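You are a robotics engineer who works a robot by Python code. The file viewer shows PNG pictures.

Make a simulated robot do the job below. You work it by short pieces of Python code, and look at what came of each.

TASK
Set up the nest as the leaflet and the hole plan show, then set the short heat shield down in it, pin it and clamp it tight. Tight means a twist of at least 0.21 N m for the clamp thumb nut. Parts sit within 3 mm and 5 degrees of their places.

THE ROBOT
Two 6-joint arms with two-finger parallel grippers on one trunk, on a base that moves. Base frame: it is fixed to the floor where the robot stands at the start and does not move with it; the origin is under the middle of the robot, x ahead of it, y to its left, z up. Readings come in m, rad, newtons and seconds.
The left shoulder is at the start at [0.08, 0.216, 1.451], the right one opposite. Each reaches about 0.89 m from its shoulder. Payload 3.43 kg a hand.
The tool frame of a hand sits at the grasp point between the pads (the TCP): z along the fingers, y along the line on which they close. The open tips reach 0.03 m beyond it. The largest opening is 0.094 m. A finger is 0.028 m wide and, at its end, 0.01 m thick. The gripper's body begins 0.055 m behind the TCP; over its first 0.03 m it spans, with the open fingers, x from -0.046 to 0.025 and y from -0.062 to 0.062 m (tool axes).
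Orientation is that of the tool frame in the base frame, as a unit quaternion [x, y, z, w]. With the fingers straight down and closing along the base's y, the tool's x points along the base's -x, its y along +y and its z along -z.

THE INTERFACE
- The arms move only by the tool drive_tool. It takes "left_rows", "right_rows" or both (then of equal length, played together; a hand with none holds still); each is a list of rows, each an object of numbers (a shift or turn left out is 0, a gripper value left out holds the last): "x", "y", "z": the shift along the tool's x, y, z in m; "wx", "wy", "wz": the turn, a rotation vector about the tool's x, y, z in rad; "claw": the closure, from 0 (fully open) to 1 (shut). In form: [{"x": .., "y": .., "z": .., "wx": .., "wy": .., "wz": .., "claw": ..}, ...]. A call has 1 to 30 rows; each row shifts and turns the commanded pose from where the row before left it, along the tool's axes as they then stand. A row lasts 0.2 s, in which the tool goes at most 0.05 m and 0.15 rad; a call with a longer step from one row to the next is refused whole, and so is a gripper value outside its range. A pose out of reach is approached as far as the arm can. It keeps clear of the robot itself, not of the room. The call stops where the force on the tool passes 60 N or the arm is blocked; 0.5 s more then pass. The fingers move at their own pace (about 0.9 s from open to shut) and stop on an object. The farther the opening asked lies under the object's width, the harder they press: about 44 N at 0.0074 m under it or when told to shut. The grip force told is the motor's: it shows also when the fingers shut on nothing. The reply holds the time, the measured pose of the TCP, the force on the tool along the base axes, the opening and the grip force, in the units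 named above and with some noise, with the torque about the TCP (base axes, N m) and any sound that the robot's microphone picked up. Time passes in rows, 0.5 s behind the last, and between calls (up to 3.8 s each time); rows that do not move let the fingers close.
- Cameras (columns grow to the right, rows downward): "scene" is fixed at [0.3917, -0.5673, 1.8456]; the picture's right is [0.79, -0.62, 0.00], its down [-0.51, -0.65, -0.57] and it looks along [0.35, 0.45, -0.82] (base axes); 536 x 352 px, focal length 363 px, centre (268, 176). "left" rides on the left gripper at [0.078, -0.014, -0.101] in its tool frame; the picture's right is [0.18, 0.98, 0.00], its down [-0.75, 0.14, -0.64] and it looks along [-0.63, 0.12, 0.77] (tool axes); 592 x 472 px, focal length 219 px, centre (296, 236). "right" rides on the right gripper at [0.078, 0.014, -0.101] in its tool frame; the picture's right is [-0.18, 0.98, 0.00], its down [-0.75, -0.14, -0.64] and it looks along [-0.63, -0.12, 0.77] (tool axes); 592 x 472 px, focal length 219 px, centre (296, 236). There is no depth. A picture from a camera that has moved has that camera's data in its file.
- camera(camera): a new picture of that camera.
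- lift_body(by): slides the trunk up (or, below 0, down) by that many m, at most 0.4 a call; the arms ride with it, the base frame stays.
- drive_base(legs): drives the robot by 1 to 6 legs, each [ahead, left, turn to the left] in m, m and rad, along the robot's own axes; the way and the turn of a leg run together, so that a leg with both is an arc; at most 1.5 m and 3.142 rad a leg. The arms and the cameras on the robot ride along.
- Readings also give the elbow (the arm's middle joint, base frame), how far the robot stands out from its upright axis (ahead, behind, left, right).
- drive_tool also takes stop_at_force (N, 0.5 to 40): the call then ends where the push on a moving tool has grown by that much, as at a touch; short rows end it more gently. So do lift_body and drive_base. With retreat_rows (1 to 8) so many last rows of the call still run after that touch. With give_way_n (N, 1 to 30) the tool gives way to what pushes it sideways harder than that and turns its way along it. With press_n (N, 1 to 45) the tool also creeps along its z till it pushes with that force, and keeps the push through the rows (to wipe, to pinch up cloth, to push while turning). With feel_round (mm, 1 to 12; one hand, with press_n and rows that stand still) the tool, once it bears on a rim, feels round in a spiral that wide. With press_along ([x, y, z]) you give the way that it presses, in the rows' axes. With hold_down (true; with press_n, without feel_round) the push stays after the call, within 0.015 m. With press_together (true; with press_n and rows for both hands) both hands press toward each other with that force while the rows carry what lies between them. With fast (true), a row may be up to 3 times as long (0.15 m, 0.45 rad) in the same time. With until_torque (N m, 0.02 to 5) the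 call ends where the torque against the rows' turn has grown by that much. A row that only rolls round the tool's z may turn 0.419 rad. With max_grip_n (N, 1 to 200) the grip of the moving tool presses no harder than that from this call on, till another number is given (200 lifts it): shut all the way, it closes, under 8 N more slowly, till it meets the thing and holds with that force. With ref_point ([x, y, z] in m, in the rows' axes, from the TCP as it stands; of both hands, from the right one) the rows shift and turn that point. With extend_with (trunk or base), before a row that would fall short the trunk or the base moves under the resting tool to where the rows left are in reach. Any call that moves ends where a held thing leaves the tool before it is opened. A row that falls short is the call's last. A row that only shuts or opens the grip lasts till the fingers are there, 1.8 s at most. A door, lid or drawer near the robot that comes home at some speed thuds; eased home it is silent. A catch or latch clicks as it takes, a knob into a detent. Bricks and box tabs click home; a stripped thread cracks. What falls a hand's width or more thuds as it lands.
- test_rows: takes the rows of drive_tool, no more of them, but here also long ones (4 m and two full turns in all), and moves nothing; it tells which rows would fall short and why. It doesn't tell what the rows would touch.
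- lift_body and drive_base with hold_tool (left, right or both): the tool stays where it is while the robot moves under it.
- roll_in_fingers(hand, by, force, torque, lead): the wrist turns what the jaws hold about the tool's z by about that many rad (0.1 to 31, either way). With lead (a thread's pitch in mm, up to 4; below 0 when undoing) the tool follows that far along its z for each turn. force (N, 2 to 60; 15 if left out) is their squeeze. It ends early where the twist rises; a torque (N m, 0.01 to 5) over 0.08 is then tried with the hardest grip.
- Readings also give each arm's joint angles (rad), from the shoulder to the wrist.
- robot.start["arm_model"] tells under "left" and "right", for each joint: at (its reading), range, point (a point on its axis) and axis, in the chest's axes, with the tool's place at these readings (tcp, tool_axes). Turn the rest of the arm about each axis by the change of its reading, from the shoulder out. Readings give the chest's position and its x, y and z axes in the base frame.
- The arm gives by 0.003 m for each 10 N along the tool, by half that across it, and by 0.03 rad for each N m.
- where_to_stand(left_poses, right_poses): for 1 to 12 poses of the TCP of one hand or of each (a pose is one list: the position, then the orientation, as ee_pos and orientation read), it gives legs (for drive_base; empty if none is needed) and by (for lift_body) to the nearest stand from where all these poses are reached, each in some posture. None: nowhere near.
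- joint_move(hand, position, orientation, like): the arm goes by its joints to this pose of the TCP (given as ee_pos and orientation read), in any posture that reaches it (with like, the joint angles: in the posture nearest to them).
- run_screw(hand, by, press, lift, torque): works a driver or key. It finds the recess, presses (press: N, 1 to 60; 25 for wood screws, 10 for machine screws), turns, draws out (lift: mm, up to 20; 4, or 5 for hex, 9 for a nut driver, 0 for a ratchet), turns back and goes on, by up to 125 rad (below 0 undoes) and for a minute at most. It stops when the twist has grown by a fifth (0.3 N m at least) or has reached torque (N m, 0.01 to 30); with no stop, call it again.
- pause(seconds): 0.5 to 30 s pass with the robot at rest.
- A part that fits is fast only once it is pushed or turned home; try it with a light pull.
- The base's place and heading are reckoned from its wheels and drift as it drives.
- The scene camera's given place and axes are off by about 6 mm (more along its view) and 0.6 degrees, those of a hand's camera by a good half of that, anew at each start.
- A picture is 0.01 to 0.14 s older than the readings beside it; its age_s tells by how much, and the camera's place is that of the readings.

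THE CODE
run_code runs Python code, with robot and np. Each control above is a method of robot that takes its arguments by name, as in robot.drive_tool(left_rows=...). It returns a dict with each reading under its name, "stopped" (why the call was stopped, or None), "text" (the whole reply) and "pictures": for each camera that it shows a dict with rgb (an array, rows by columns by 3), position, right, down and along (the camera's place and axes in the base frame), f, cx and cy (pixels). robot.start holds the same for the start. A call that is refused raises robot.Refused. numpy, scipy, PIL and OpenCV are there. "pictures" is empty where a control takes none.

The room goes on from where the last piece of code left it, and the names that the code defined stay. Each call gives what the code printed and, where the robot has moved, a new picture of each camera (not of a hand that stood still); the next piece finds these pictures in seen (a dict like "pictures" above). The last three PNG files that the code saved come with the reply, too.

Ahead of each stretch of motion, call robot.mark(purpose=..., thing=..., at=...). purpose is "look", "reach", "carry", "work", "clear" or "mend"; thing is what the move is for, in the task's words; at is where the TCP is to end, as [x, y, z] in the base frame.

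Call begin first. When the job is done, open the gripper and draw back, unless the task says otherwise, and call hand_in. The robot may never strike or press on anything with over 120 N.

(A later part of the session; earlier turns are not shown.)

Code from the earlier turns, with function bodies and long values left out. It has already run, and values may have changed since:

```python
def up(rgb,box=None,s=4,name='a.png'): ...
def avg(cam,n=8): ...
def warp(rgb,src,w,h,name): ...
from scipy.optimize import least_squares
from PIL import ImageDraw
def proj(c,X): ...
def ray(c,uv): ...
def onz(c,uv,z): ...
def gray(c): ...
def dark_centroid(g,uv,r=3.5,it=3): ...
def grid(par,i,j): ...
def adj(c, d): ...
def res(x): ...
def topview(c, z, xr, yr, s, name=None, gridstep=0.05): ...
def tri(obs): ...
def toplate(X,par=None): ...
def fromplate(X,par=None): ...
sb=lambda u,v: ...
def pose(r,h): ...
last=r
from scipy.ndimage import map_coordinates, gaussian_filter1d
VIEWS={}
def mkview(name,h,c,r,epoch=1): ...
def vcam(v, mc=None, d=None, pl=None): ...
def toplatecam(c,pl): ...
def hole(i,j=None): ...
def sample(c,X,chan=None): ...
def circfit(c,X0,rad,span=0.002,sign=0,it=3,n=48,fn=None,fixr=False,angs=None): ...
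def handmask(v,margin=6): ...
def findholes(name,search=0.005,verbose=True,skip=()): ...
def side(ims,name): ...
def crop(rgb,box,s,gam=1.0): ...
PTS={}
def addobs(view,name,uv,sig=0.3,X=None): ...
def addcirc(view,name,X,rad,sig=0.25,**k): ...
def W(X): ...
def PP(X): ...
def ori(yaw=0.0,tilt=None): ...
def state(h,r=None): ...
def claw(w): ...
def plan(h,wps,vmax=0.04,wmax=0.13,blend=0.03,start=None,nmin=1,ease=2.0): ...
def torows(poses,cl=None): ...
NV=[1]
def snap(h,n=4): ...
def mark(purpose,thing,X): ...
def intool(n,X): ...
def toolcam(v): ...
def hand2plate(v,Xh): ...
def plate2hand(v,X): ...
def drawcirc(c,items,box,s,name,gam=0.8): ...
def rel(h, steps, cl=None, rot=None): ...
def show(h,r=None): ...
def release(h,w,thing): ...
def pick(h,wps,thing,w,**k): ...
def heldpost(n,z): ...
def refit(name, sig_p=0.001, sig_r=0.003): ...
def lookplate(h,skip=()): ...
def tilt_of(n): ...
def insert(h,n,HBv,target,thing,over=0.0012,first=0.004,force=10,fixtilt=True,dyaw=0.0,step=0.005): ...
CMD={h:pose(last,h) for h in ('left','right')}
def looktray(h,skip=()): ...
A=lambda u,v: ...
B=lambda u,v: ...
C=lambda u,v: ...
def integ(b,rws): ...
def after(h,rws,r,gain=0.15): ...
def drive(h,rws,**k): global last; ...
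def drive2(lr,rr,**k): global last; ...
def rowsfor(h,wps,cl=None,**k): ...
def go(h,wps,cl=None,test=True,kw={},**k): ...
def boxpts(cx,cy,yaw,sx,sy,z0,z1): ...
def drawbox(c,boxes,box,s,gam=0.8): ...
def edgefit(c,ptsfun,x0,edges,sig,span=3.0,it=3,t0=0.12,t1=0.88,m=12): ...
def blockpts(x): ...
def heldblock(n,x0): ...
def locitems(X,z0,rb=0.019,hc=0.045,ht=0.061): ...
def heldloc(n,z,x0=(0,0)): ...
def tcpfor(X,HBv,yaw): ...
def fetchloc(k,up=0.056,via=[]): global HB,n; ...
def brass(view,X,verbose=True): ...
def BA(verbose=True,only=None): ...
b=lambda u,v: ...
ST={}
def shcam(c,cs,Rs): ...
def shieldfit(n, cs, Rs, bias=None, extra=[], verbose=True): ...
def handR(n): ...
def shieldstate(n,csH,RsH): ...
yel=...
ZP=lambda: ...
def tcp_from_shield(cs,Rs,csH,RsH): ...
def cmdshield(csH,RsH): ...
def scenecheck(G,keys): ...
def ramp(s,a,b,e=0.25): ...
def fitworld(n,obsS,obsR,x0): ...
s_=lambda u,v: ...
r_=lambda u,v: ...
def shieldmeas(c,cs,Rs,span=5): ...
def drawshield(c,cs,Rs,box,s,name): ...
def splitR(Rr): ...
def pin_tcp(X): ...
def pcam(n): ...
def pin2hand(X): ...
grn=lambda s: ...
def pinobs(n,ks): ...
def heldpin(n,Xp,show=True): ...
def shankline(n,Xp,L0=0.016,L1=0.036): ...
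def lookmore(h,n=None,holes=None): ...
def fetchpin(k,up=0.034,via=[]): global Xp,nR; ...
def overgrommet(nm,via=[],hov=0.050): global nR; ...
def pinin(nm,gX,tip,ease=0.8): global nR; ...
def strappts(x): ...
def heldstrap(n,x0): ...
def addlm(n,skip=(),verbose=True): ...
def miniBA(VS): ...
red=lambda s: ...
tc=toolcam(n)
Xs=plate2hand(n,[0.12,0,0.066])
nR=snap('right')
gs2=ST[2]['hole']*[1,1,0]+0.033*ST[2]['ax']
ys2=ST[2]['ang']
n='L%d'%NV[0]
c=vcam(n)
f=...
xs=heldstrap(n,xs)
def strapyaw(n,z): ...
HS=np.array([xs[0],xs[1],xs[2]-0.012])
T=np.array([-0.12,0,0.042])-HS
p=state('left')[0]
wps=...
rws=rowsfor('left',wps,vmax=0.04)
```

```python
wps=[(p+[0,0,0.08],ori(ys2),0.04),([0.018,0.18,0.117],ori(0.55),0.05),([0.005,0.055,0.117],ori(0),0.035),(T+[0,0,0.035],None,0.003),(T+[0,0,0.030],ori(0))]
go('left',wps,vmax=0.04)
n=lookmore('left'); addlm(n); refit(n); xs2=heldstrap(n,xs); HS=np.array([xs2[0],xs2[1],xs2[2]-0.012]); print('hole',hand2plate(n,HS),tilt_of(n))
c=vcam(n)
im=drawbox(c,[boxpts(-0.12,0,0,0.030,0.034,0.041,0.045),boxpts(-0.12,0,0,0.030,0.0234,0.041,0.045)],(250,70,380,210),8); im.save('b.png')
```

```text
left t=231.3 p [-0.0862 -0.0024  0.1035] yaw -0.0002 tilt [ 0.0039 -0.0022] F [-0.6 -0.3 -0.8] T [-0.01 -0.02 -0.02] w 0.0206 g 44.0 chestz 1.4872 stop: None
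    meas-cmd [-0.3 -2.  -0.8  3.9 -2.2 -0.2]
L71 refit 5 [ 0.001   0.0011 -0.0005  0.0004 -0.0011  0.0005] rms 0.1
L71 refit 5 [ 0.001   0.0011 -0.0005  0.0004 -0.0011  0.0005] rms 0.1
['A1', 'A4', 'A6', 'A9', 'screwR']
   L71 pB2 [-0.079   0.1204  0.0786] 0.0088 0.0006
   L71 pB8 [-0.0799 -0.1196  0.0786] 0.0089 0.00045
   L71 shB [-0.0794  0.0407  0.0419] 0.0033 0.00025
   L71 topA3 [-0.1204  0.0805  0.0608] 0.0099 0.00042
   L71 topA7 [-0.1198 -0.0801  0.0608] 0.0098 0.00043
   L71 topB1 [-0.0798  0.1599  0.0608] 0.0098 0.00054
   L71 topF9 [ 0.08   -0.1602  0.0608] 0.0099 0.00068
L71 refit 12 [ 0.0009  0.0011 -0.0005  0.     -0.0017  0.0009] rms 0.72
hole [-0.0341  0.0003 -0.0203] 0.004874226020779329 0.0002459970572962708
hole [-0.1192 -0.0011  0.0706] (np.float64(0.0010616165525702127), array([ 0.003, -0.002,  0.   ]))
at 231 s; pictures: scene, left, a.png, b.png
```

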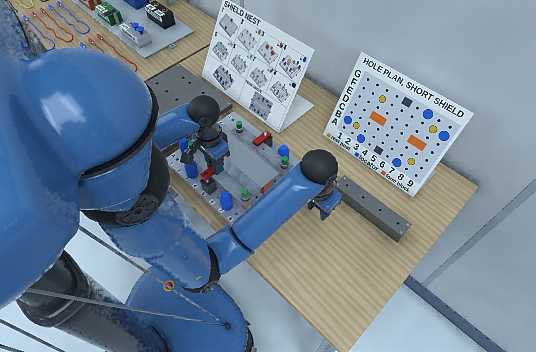

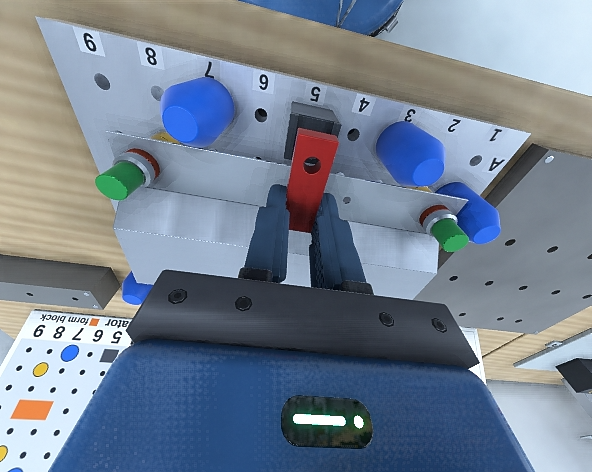

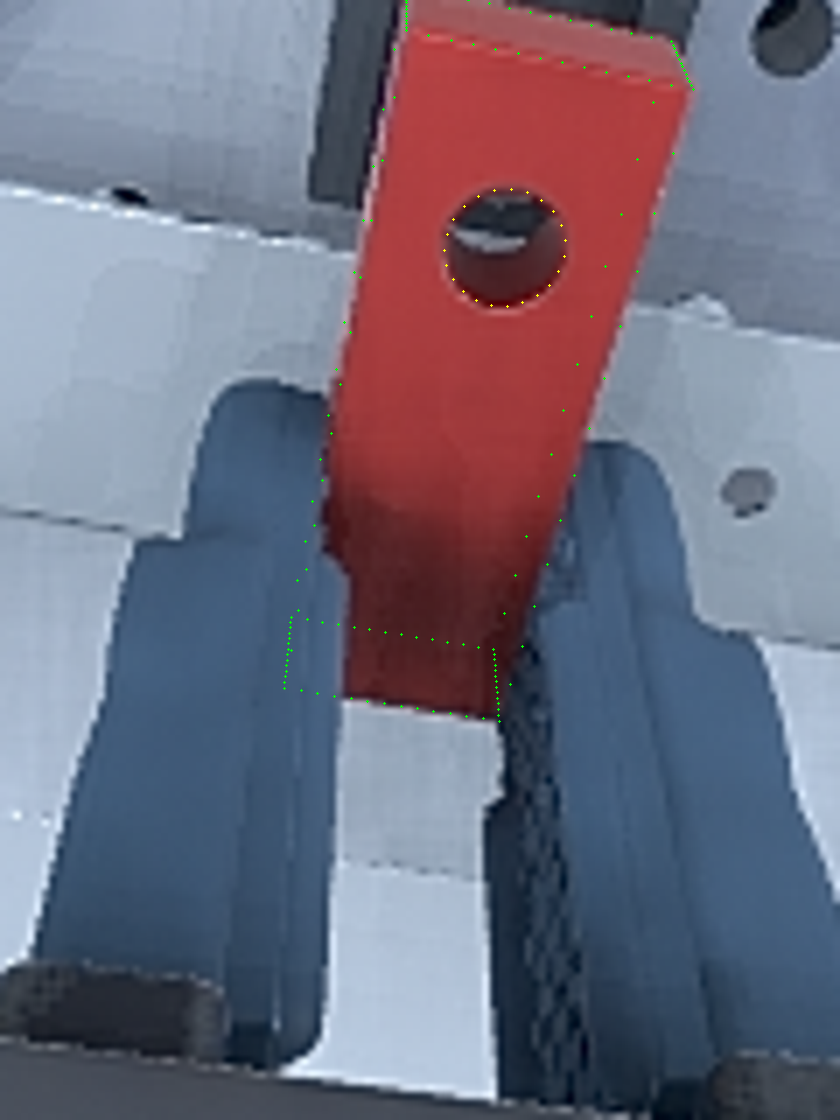

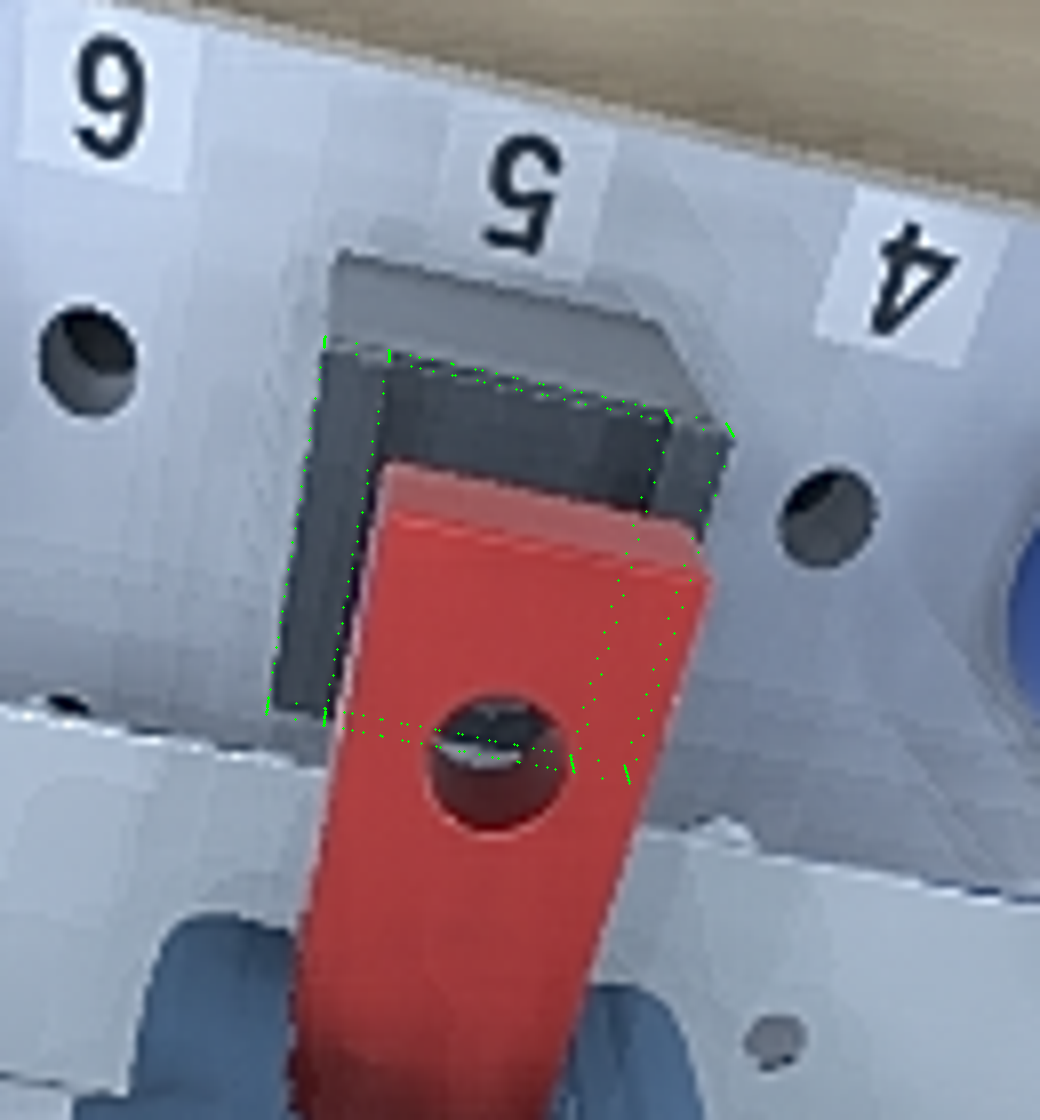

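```python
r=insert('left',n,HS,np.array([-0.12,0.0002,0.042]),'clamp strap',first=0.002,fixtilt=False,over=0.0012,force=6,step=0.0045,dyaw=0.003)
n=lookmore('left'); addlm(n,verbose=False); refit(n); print('hole',hand2plate(n,HS),tilt_of(n))
c=vcam(n)
im=drawbox(c,[boxpts(-0.12,0,0,0.030,0.034,0.041,0.045),boxpts(-0.12,0,0,0.030,0.0234,0.041,0.045)],(250,90,380,230),8); im.save('b.png')
```

```text
bottom at [-0.1192 -0.0011  0.0706] delta [-0.0008  0.0013 -0.0286] tilt [ 0.003 -0.002  0.   ] yaw 0.0010616165525702127
left t=233.5 p [-0.0868  0.0018  0.0784] yaw 0.0038 tilt [ 0.006  -0.0004] F [-0.8 -0.7  0.8] T [0.04 0.02 0.03] w 0.0206 g 44.4 chestz 1.4872 stop: stopped in row 9 (left hand): the force on the tool changed by as much as was asked; the commanded pose now lies on the row's line, as far along as the tool got
    ["stopped in row 9 (left hand): the force on the tool changed by as much as was asked; the commanded pose now lies on the row's line, as far along as the tool got"]
    meas-cmd [ 0.1  1.2  4.   5.4 -0.   0.8]
L72 refit 5 [ 0.0008 -0.001  -0.0007 -0.0007 -0.0008 -0.002 ] rms 0.15
L72 refit 5 [ 0.0008 -0.001  -0.0007 -0.0006 -0.0008 -0.002 ] rms 0.15
['A1', 'A4', 'A6', 'A9', 'screwR']
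L72 refit 12 [ 0.0007 -0.001  -0.0006 -0.0006 -0.0022 -0.0017] rms 0.74
hole [-0.1204  0.0011  0.0454] (np.float64(0.0021071325233069814), array([ 0.0038, -0.0004,  0.    ]))
at 234 s; pictures: scene, left, b.png
```

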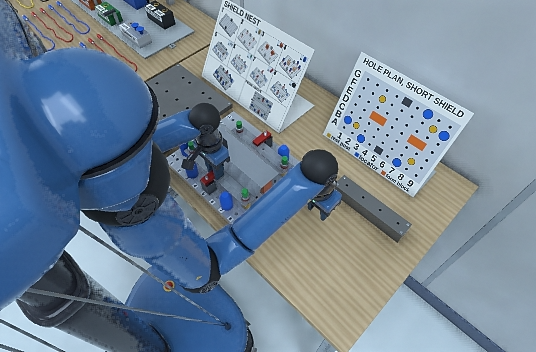

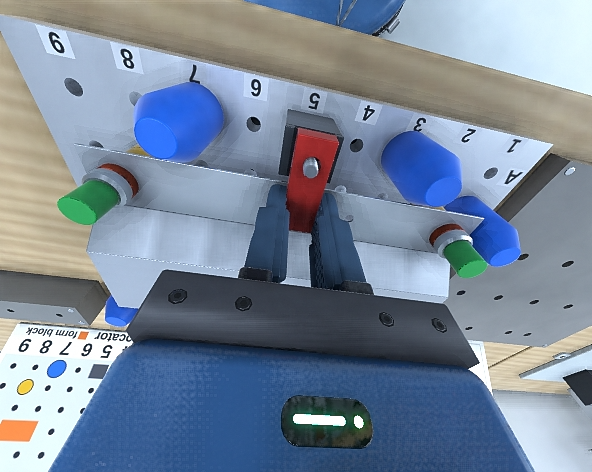

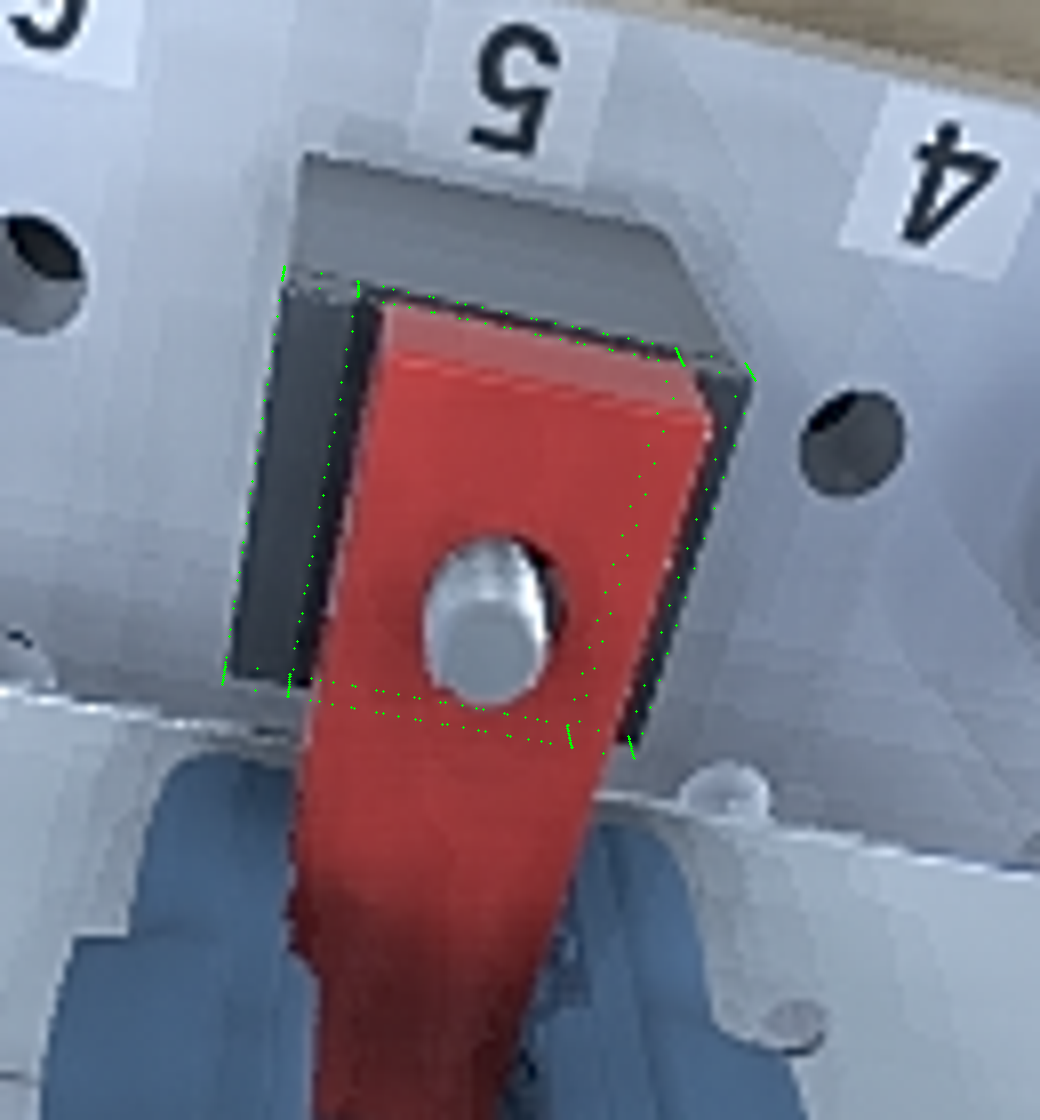

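```python
r=drive('left',rel('left',[(0.0002,-0.0007,0),(0,-0.0005,0),(0,-0.0004,0)]+[(0,0,0)]*4),press_n=4)
n=lookmore('left'); addlm(n,verbose=False); refit(n); print('hole',hand2plate(n,HS),tilt_of(n))
c=vcam(n)
im=drawbox(c,[boxpts(-0.12,0,0,0.030,0.034,0.041,0.045),boxpts(-0.12,0,0,0.030,0.0234,0.041,0.045)],(250,90,380,230),8); im.save('b.png')
side([crop(VIEWS['L12']['rgb'],(510,120,592,200),10,0.5),crop(VIEWS['L9']['rgb'],(410,90,500,180),9,0.5)],'a.png')
side([crop(VIEWS['L3']['rgb'],(305,25,400,130),8,0.5),crop(VIEWS['L6']['rgb'],(425,70,530,165),8,0.5)],'c.png')
```

```text
left t=235.2 p [-0.0862 -0.0007  0.0739] yaw -0.0002 tilt [-0.0001 -0.002 ] F [-0.3 -0.3  3.1] T [-0.05 -0.03 -0.06] w 0.0206 g 44.0 chestz 1.4873 stop: None
    meas-cmd [ 0.4 -0.9 -4.5 -1.5 -1.7 -3.3]
L73 refit 5 [ 0.0003  0.0002  0.      0.0005 -0.0002  0.0008] rms 0.09
L73 refit 5 [ 0.0003  0.0002  0.      0.0005 -0.0002  0.0008] rms 0.09
['A1', 'A4', 'A6', 'A9', 'screwR']
L73 refit 10 [ 0.0001  0.0002  0.0001  0.0005 -0.0032  0.0011] rms 0.76
hole [-0.1201 -0.0002  0.0416] (np.float64(0.0017704956591255902), array([ 0.0009, -0.0041,  0.    ]))
at 235 s; pictures: scene, left, b.png, a.png, c.png
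```

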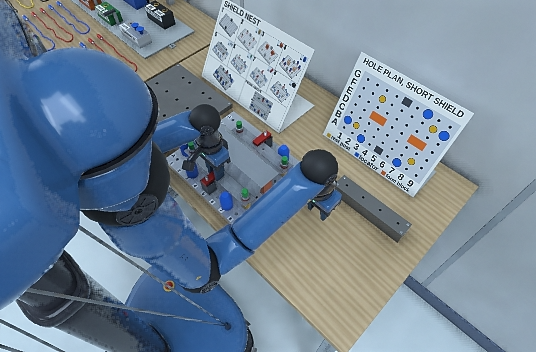

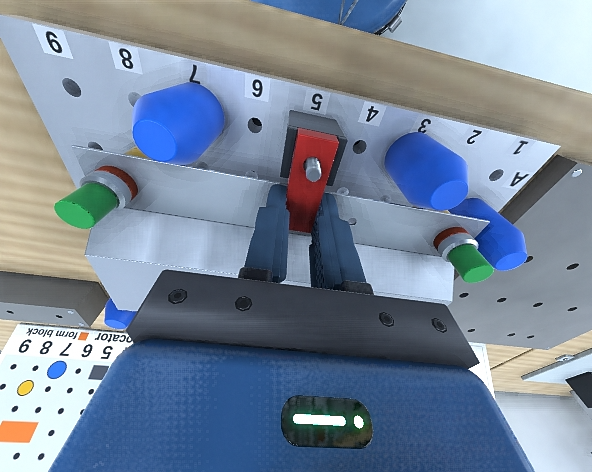

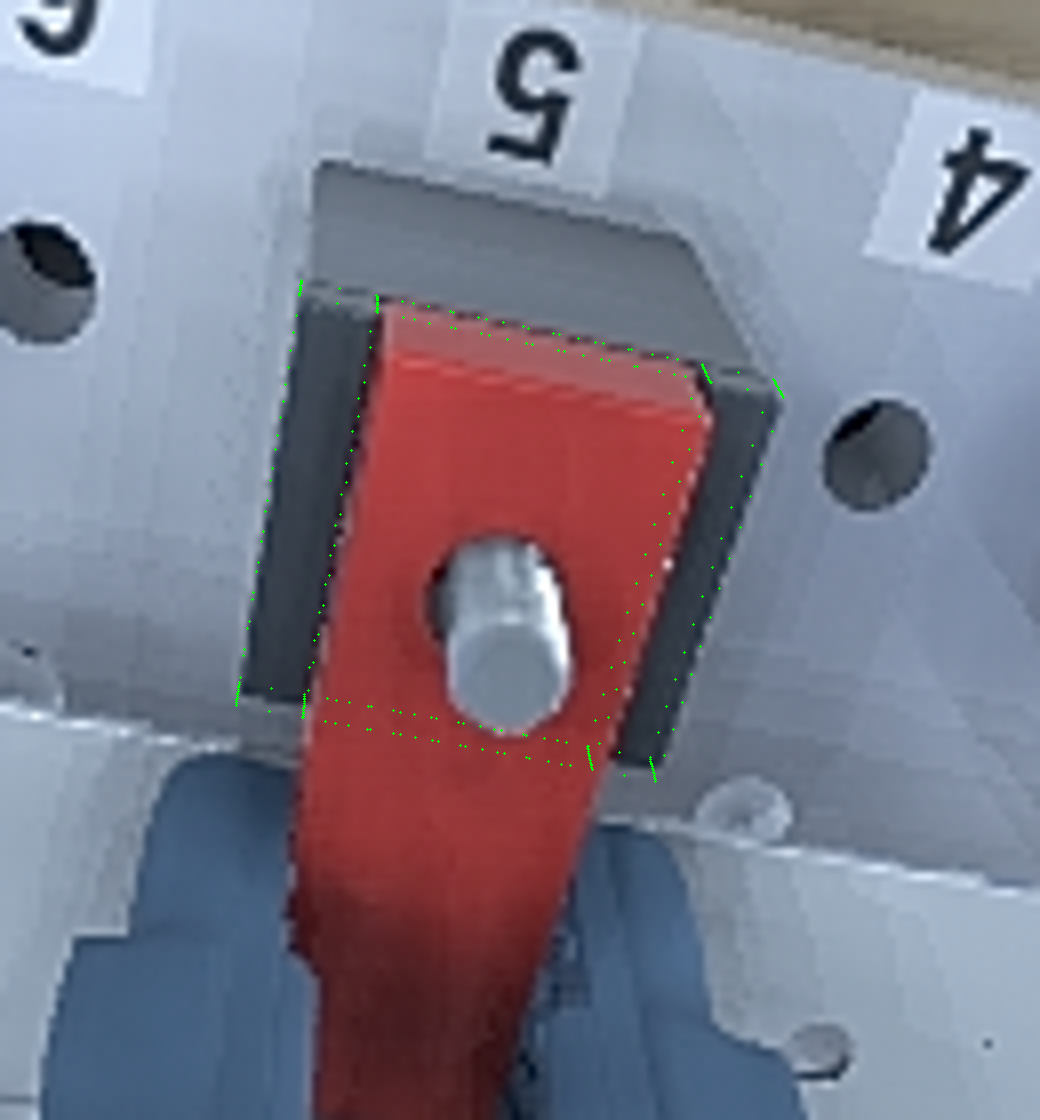

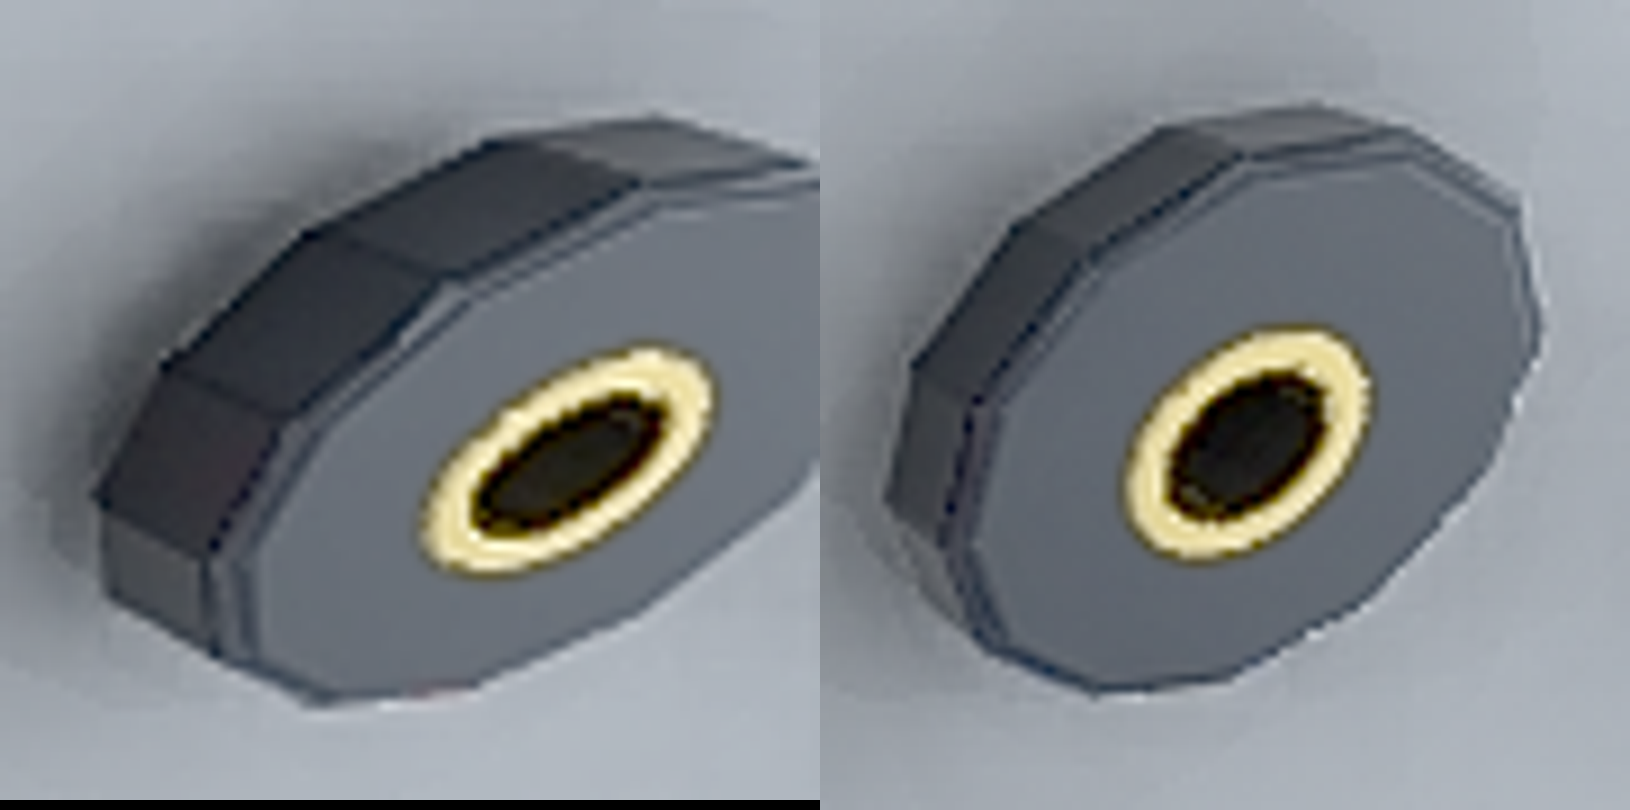

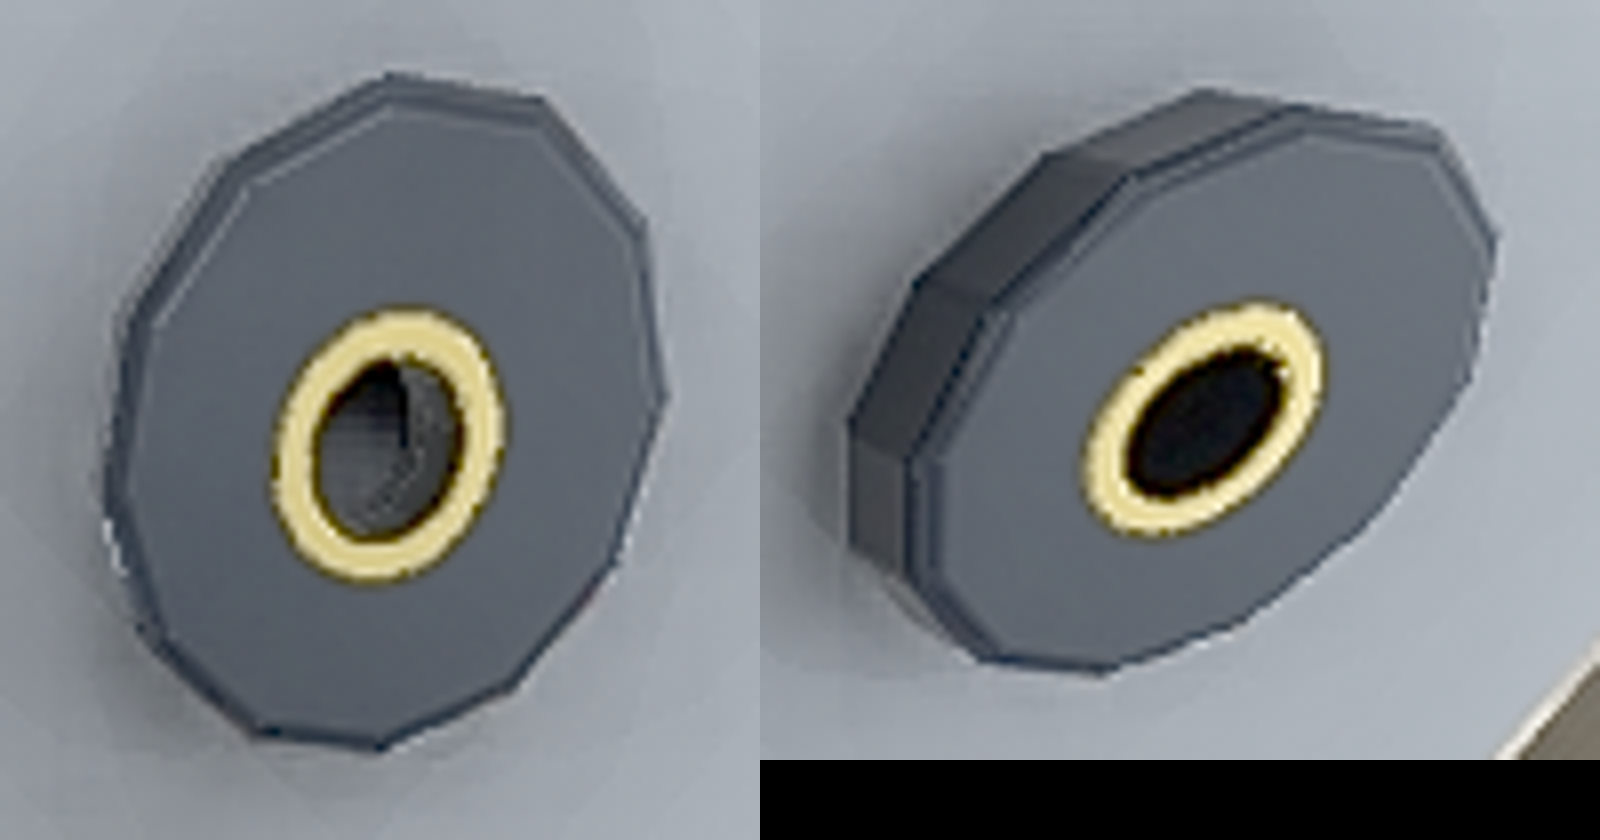

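```python
def nutprof(v,X,z):
    c=vcam(v); a=np.radians(np.arange(0,360,2.)); rs=np.linspace(0.012,0.020,81); D=np.stack([np.cos(a),np.sin(a),0*a],1)
    s=sample(c,X*[1,1,0]+[0,0,z]+D[:,None]*rs[None,:,None]).mean(-1); gr=gaussian_filter1d(s,3,axis=1,order=1,mode='nearest'); re=rs[gr.argmax(1)]
    def res(x): 
        d=(a-x[3]+np.pi/12)%(np.pi/6)-np.pi/12
        return x[2]/np.cos(d)+x[0]*np.cos(a)+x[1]*np.sin(a)-re
    best=min((least_squares(res,[0,0,0.0155,ph],loss='soft_l1',f_scale=0.0001,x_scale=[.001,.001,.001,.1]) for ph in np.radians([0,8,15,22])),key=lambda r:r.cost)
    print(v,best.x[:3],'flat normal deg',np.degrees(best.x[3])%30,np.std(best.fun)); return best.x
for v,k in [('L2','nut1'),('L3','nut1'),('L2','nut2'),('L6','nut2')]: print(k,PTS[k]); nutprof(v,PTS[k],0.003)
def polyitems(X,z,R,ph):
    a=np.radians(ph+15+30*np.arange(13)); V=X*[1,1,0]+[0,0,z]+R/np.cos(np.pi/12)*np.stack([np.cos(a),np.sin(a),0*a],1)
    return np.concatenate([np.linspace(V[i],V[i+1],6) for i in range(12)])
c=vcam('L12'); box=(510,120,592,200); im=crop(c['rgb'],box,14,0.5); d=ImageDraw.Draw(im)
ph2=np.degrees(nutprof('L6',PTS['nut2'],0.003)[3])
for z,col in [(0.003,'red'),(-0.006,'yellow')]:
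    for u,v in (proj(c,polyitems(PTS['nut2'],z,0.0155,ph2))-box[:2])*14: d.ellipse([u-1.5,v-1.5,u+1.5,v+1.5],fill=col)
im.save('a.png')
```

```text
nut1 [-0.1038  0.4982  0.0042]
L2 [-0.     -0.0002  0.0153] flat normal deg 4.879179512524295 0.00013051054274110027
nut1 [-0.1038  0.4982  0.0042]
L3 [-0.     -0.0002  0.0153] flat normal deg 4.51197547374344 0.00014292932329396817
nut2 [-0.0907  0.4311  0.0042]
L2 [-0.0001  0.0003  0.0155] flat normal deg 19.455694421618784 0.0005185586121652946
nut2 [-0.0907  0.4311  0.0042]
L6 [ 0.0003 -0.0006  0.0153] flat normal deg 19.18060763685937 0.0002478559835374165
L6 [ 0.0003 -0.0006  0.0153] flat normal deg 19.18060763685937 0.0002478559835374165
at 235 s; pictures: a.png
```

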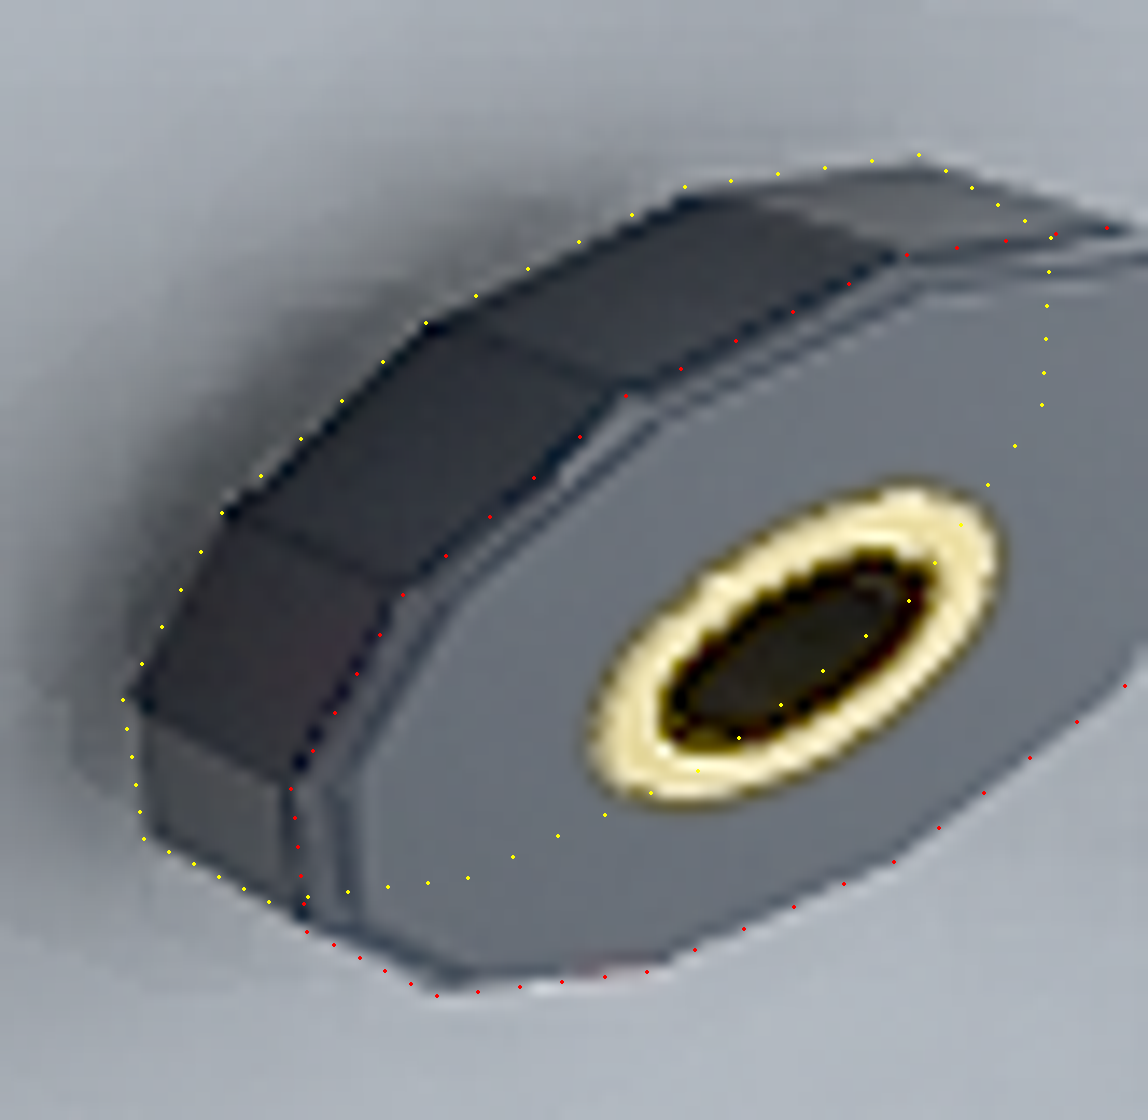

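```python
release('left',0.036,'clamp strap'); CMD['left']=pose(last,'left')
YN=np.radians(109.3); g=PTS['nut2']*[1,1,0]+[0,0,0.0225]; p=state('left')[0]
mark('reach','clamp thumb nut',g)
go('left',[(p+[0,0,0.033],ori(0),0.008),([-0.14,0.12,0.106],None,0.04),(g+[0,0,0.05],ori(YN),0.025),(g,ori(YN))],cl=lambda k,n:claw(0.036) if k<5 else claw(0.046),vmax=0.04)
n=snap('left')
def heldnut(n,z,x0=(0,0),show=True):
    tc=toolcam(n); f=circfit(tc,[x0[0],x0[1],z],0.0061,span=0.003,fn=yel,sign=-1); f=circfit(tc,f['X'],0.0061,span=0.001,fn=yel,sign=-1)
    print('nut in hand',f['X'],round(f['r'],5),round(f['rms'],5))
    if show: drawcirc(tc,[(f['X'],0.0061),(f['X'],0.016)],(250,170,350,260),8,'a.png')
    return f['X']
def traymarks(n):
    c=vcam(n)
    for k,X in enumerate([[-0.0301,0.2921,-0.0122],[-0.030,0.358,-0.0122],[0.0503,0.3286,-0.0122],[0.0501,0.3908,-0.0122],[-0.030,0.4241,-0.0122],[-0.030,0.4901,-0.0122],[0.05,0.453,-0.0122]]):
        X=np.array(X); uv=proj(c,X)
        if (X-c['position'])@c['along']<0.03 or not(15<uv[0]<577 and 15<uv[1]<270): continue
        f=circfit(c,X,0.006,span=0.003,sign=1)
        if f and f['rms']<0.0003 and abs(f['r']-0.006)<0.0004: PTS['th%d'%k]=X; addobs(n,'th%d'%k,f['uv'],0.4)
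    if VIEWS[n]['obs']: refit(n)
traymarks(n); Xn=plate2hand(n,PTS['nut2']); print(Xn); Xn=heldnut(n,Xn[2],Xn[:2])
```

```text
left t=236.0 p [-0.087  -0.0003  0.0728] yaw -0.0002 tilt [-0.0021 -0.0019] F [-0.5  0.6  2.3] T [-0.04  0.06 -0.01] w 0.0357 g 0.0 chestz 1.4868 stop: None
    meas-cmd [-0.5 -0.5 -5.6 -3.5 -1.5 -3.3]
left t=240.8 p [-0.0889  0.4306  0.0214] yaw 1.9162 tilt [0.0037 0.0047] F [-0.6 -0.1  0. ] T [ 0.01 -0.    0.  ] w 0.0457 g 0.1 chestz 1.4869 stop: None
    meas-cmd [ 1.7 -0.5 -1.1  3.8  4.7  8.6]
L74 refit 3 [-0.0008  0.0002  0.0004  0.0001  0.     -0.0003] rms 0.15
[ 0.0005  0.0008 -0.0176]
nut in hand [ 0.0004  0.0007 -0.0176] 0.00628 0.0001
at 241 s; pictures: scene, left, a.png
```

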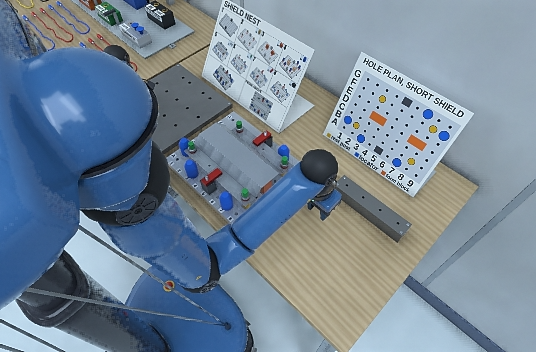

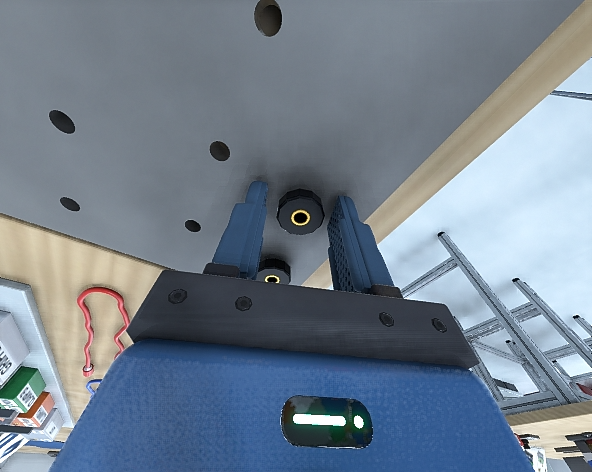

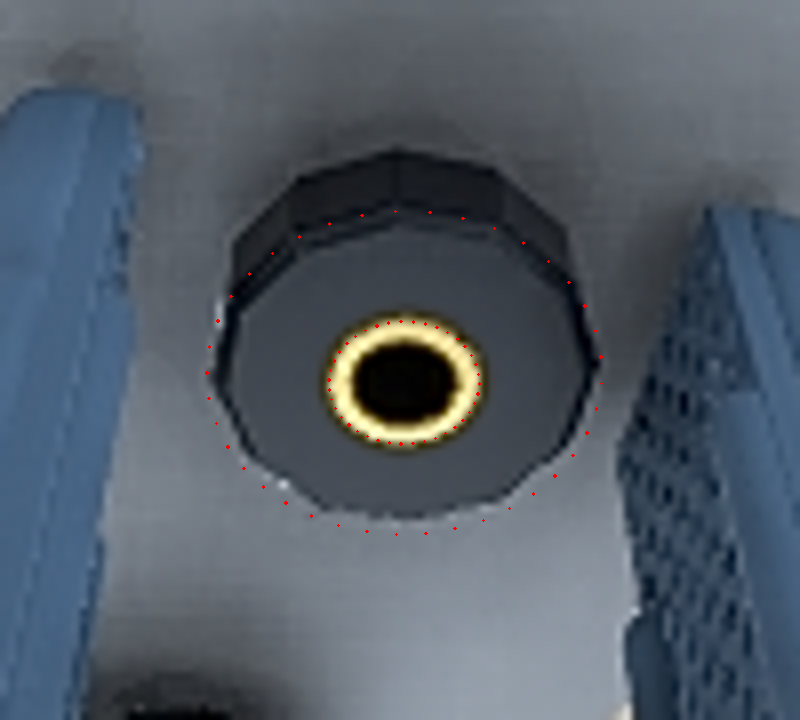

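```python
drive('left',[{'claw':1.0}])
n=snap('left'); traymarks(n); Xn=plate2hand(n,PTS['nut2']); Xn=heldnut(n,Xn[2],Xn[:2])
HNb=Xn-[0,0,0.0162]
T=tcpfor([-0.12,0,0.066],HNb,YN); mark('carry','clamp thumb nut',T); p=state('left')[0]; print(T)
go('left',[(p+[0,0,0.084],None,0.05),([-0.145,0.125,0.107],None,0.05),(T*[1,1,0]+[0,0,0.1075],None,0.002),(T+[0,0,0.004],ori(YN))],vmax=0.04)
n=lookmore('left'); addlm(n); refit(n); X2=heldnut(n,Xn[2],Xn[:2]); print('nut bottom',hand2plate(n,X2-[0,0,0.0162]),tilt_of(n))
```

```text
left t=241.8 p [-0.0887  0.4305  0.0214] yaw 1.9073 tilt [0.0053 0.0034] F [ 0.1 -0.   0.8] T [-0.02  0.02  0.04] w 0.0296 g 44.4 chestz 1.4869 stop: None
    meas-cmd [ 1.8 -0.6 -0.9  4.8  2.7 -1.6]
L75 refit 3 [-0.0008  0.0002  0.0004  0.0002  0.0001 -0.0001] rms 0.12
nut in hand [ 0.0006  0.     -0.0176] 0.00624 0.00012
[-0.1198 -0.0006  0.0998]
left t=245.8 p [-0.1184 -0.0024  0.1037] yaw 1.9090 tilt [ 0.0044 -0.001 ] F [ 0.2  0.7 -0.5] T [-0.   -0.04 -0.05] w 0.0296 g 43.6 chestz 1.4854 stop: None
    meas-cmd [ 1.3 -1.8 -0.1  4.4 -1.   1.4]
L76 refit 3 [-0.0003  0.0006  0.0004  0.0004  0.      0.0005] rms 0.12
L76 refit 3 [-0.0003  0.0006  0.0004  0.0004  0.      0.0005] rms 0.12
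['A6', 'A8', 'G1']
   L76 shB [-0.0796  0.0405  0.0419] 0.0034 0.00014
   L76 topA7 [-0.1203 -0.0798  0.0608] 0.0097 0.00017
L76 refit 5 [-0.0002  0.0004  0.0005  0.0015  0.001   0.0006] rms 0.41
nut in hand [ 0.0005  0.     -0.0176] 0.00624 0.00012
nut bottom [-0.1188 -0.0013  0.0704] (np.float64(1.9104461762557756), array([ 0.0047, -0.0015, -0.    ]))
at 246 s; pictures: scene, left, a.png
```

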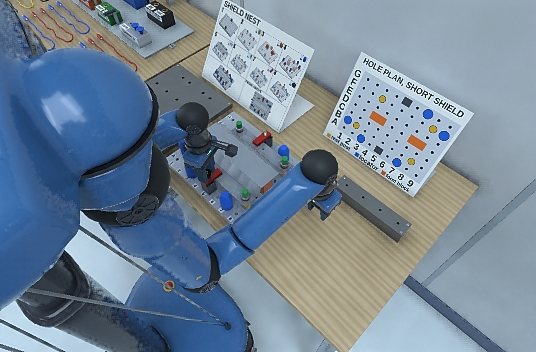

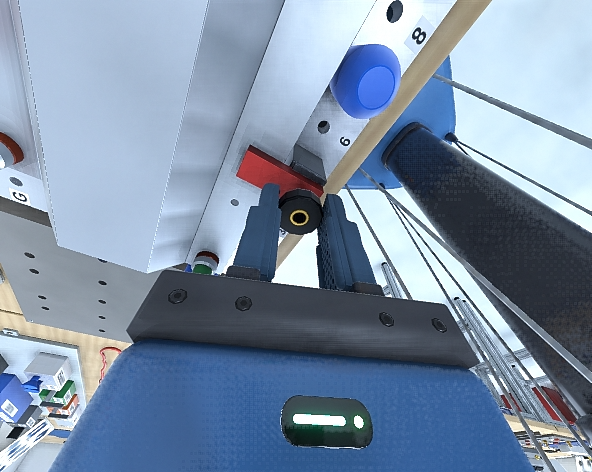

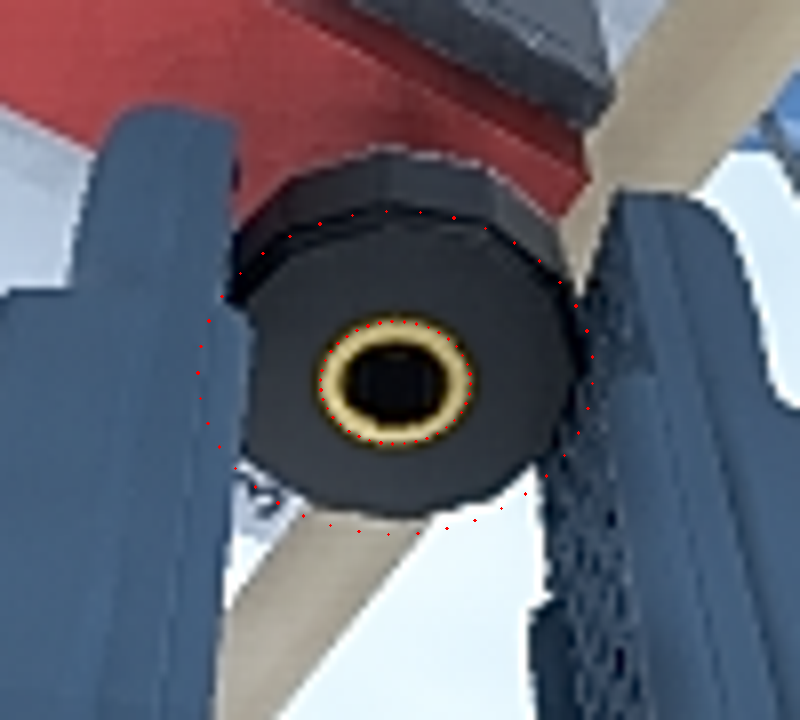

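```python
HNb=X2-[0,0,0.0162]
mark('work','clamp thumb nut',np.array([-0.12,0,0.054])-HNb)
r=drive('left',rel('left',[(-0.0011,0.0011,-0.001,-0.003,0,0),(0,0,-0.002),(0,0,-0.002),(0,0,-0.002),(0,0,-0.002),(0,0,-0.002),(0,0,0),(0,0,0)]),stop_at_force=3)
def nutlook(z=None):
    global n
    n=lookmore('left'); addlm(n,verbose=False)
    if VIEWS[n]['obs']: refit(n)
    X2=heldnut(n,Xn[2] if z is None else z,Xn[:2]); b=hand2plate(n,X2-[0,0,0.0162]); print('nut bottom',b,tilt_of(n)); return X2,b
X2,b=nutlook()
```

```text
left t=247.8 p [-0.1204 -0.0013  0.0929] yaw 1.9090 tilt [ 0.0044 -0.001 ] F [-0.5 -0.   0.8] T [ 0.01  0.05 -0.02] w 0.0296 g 44.0 chestz 1.4855 stop: stopped in row 8 (left hand): the force on the tool changed by as much as was asked; the commanded pose now lies on the row's line, as far along as the tool got
    ["stopped in row 8 (left hand): the force on the tool changed by as much as was asked; the commanded pose now lies on the row's line, as far along as the tool got"]
    meas-cmd [ 0.3 -1.6  0.1  6.7 -0.8  1.2]
L77 refit 1 [ 0.0004  0.0008  0.      0.0006 -0.0003  0.0002] rms 0.11
L77 refit 1 [ 0.0004  0.0008  0.      0.0006 -0.0003  0.0002] rms 0.11
['A6']
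L77 refit 3 [0.0004 0.0006 0.0001 0.0016 0.0002 0.0015] rms 0.34
nut in hand [ 0.0004  0.     -0.0176] 0.00622 0.00011
nut bottom [-0.1201 -0.0002  0.0592] (np.float64(1.9114816073634187), array([ 0.0048, -0.0018, -0.    ]))
at 248 s; pictures: scene, left, a.png
```

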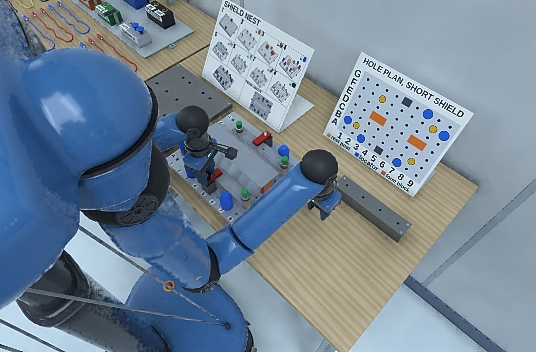

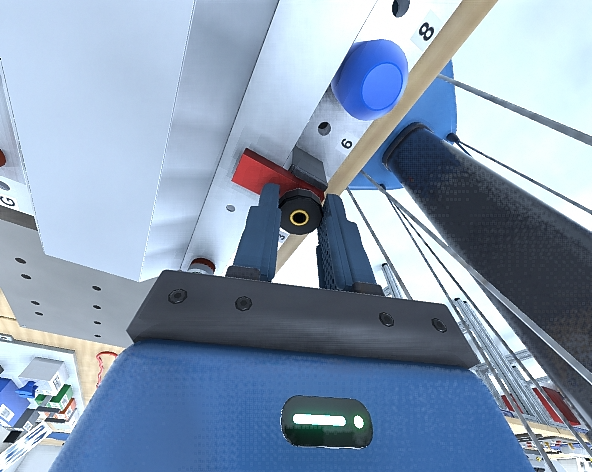

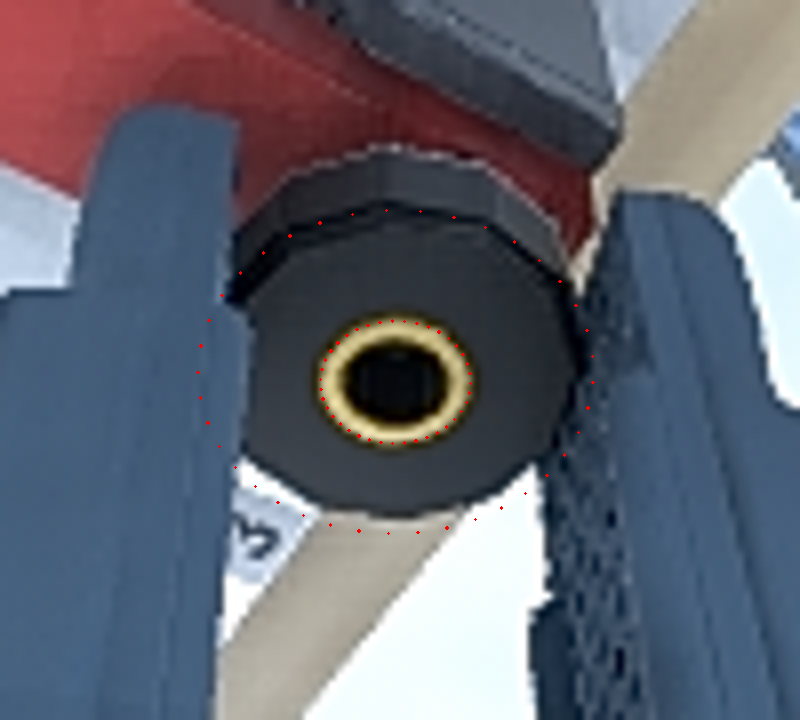

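```python
import inspect
print(state('left'))
print({k:v for k,v in last.items() if k not in ('pictures',)})
from PIL import Image
r=robot.camera(camera='left')
Image.fromarray(r['pictures']['left']['rgb']).resize((1184,944),Image.LANCZOS).save('l.png')
r=robot.camera(camera='scene')
Image.fromarray(r['pictures']['scene']['rgb']).resize((1072,704),Image.LANCZOS).save('s.png')
```

```text
(array([-0.1204, -0.0013,  0.0929]), np.float64(1.9090231112719023), array([ 0.0044, -0.001 , -0.    ]))
{'stopped': "stopped in row 8 (left hand): the force on the tool changed by as much as was asked; the commanded pose now lies on the row's line, as far along as the tool got", 'text': "clock: 247.8\nleft_ee_pos: [0.6099, 0.0101, 1.004]\nleft_orientation: [0.85, -0.526, -0.001, -0.002]\nleft_contact_force: [-0.5, -0.1, 0.8]\nleft_mean force: [-1.73, -2.04, 0.52]\nleft_wrist_torque: [0.0, 0.05, -0.02]\nleft_grip_width: 0.0296\nleft_grasp_force: 44.0\nleft_joint angles: [-0.654, -0.094, 0.0, 2.059, -0.003, -1.967, 2.553]\nleft_elbow: [0.3439, 0.1632, 1.1245]\nright_ee_pos: [0.7676, -0.2831, 1.0426]\nright_orientation: [-0.062, 0.994, 0.007, 0.086]\nright_contact_force: [-0.3, 0.4, -0.3]\nright_mean force: [0.71, -0.3, 0.35]\nright_wrist_torque: [0.0, 0.0, 0.02]\nright_grip_width: 0.0325\nright_grasp_force: 0.1\nright_joint angles: [0.204, 0.007, 0.0, 2.068, 0.037, -1.906, -0.182]\nright_elbow: [0.4378, -0.2673, 1.1224]\nleft joints allow a turn about the tool's z of: [5.411, -0.349]\ntrunk travel left (down, up): [-0.818, 0.022]\nrobot x, y, heading: [0.2914, -0.0561, 0.132]\nstands out: [0.479, 0.403, 0.357, 0.351]\nchest position: [0.2912, -0.0598, 1.4855]\nchest axes: [[0.9913, 0.1316, 0.0], [-0.1316, 0.9913, 0.0001], [0.0001, -0.0001, 1.0]]\nstopped in row 8 (left hand): the force on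 the tool changed by as much as was asked; the commanded pose now lies on the row's line, as far along as the tool got", 'clock': 247.8, 'left_ee_pos': [0.6099, 0.0101, 1.004], 'left_orientation': [0.85, -0.526, -0.001, -0.002], 'left_contact_force': [-0.5, -0.1, 0.8], 'left_mean force': [-1.73, -2.04, 0.52], 'left_wrist_torque': [0.0, 0.05, -0.02], 'left_grip_width': 0.0296, 'left_grasp_force': 44.0, 'left_joint angles': [-0.654, -0.094, 0.0, 2.059, -0.003, -1.967, 2.553], 'left_elbow': [0.3439, 0.1632, 1.1245], 'right_ee_pos': [0.7676, -0.2831, 1.0426], 'right_orientation': [-0.062, 0.994, 0.007, 0.086], 'right_contact_force': [-0.3, 0.4, -0.3], 'right_mean force': [0.71, -0.3, 0.35], 'right_wrist_torque': [0.0, 0.0, 0.02], 'right_grip_width': 0.0325, 'right_grasp_force': 0.1, 'right_joint angles': [0.204, 0.007, 0.0, 2.068, 0.037, -1.906, -0.182], 'right_elbow': [0.4378, -0.2673, 1.1224], "left joints allow a turn about the tool's z of": [5.411, -0.349], 'trunk travel left (down, up)': [-0.818, 0.022], 'robot x, y, heading': [0.2914, -0.0561, 0.132], 'stands out': [0.479, 0.403, 0.357, 0.351], 'chest position': [0.2912, -0.0598, 1.4855], 'chest axes': [[0.9913, 0.1316, 0.0], [-0.1316, 0.9913, 0.0001], [0.0001, -0.0001, 1.0]], 'stopped in row 8 (left hand)': "the force on the tool changed by as much as was asked; the commanded pose now lies on the row's line, as far along as the tool got"}
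at 248 s; pictures: l.png, s.png
```

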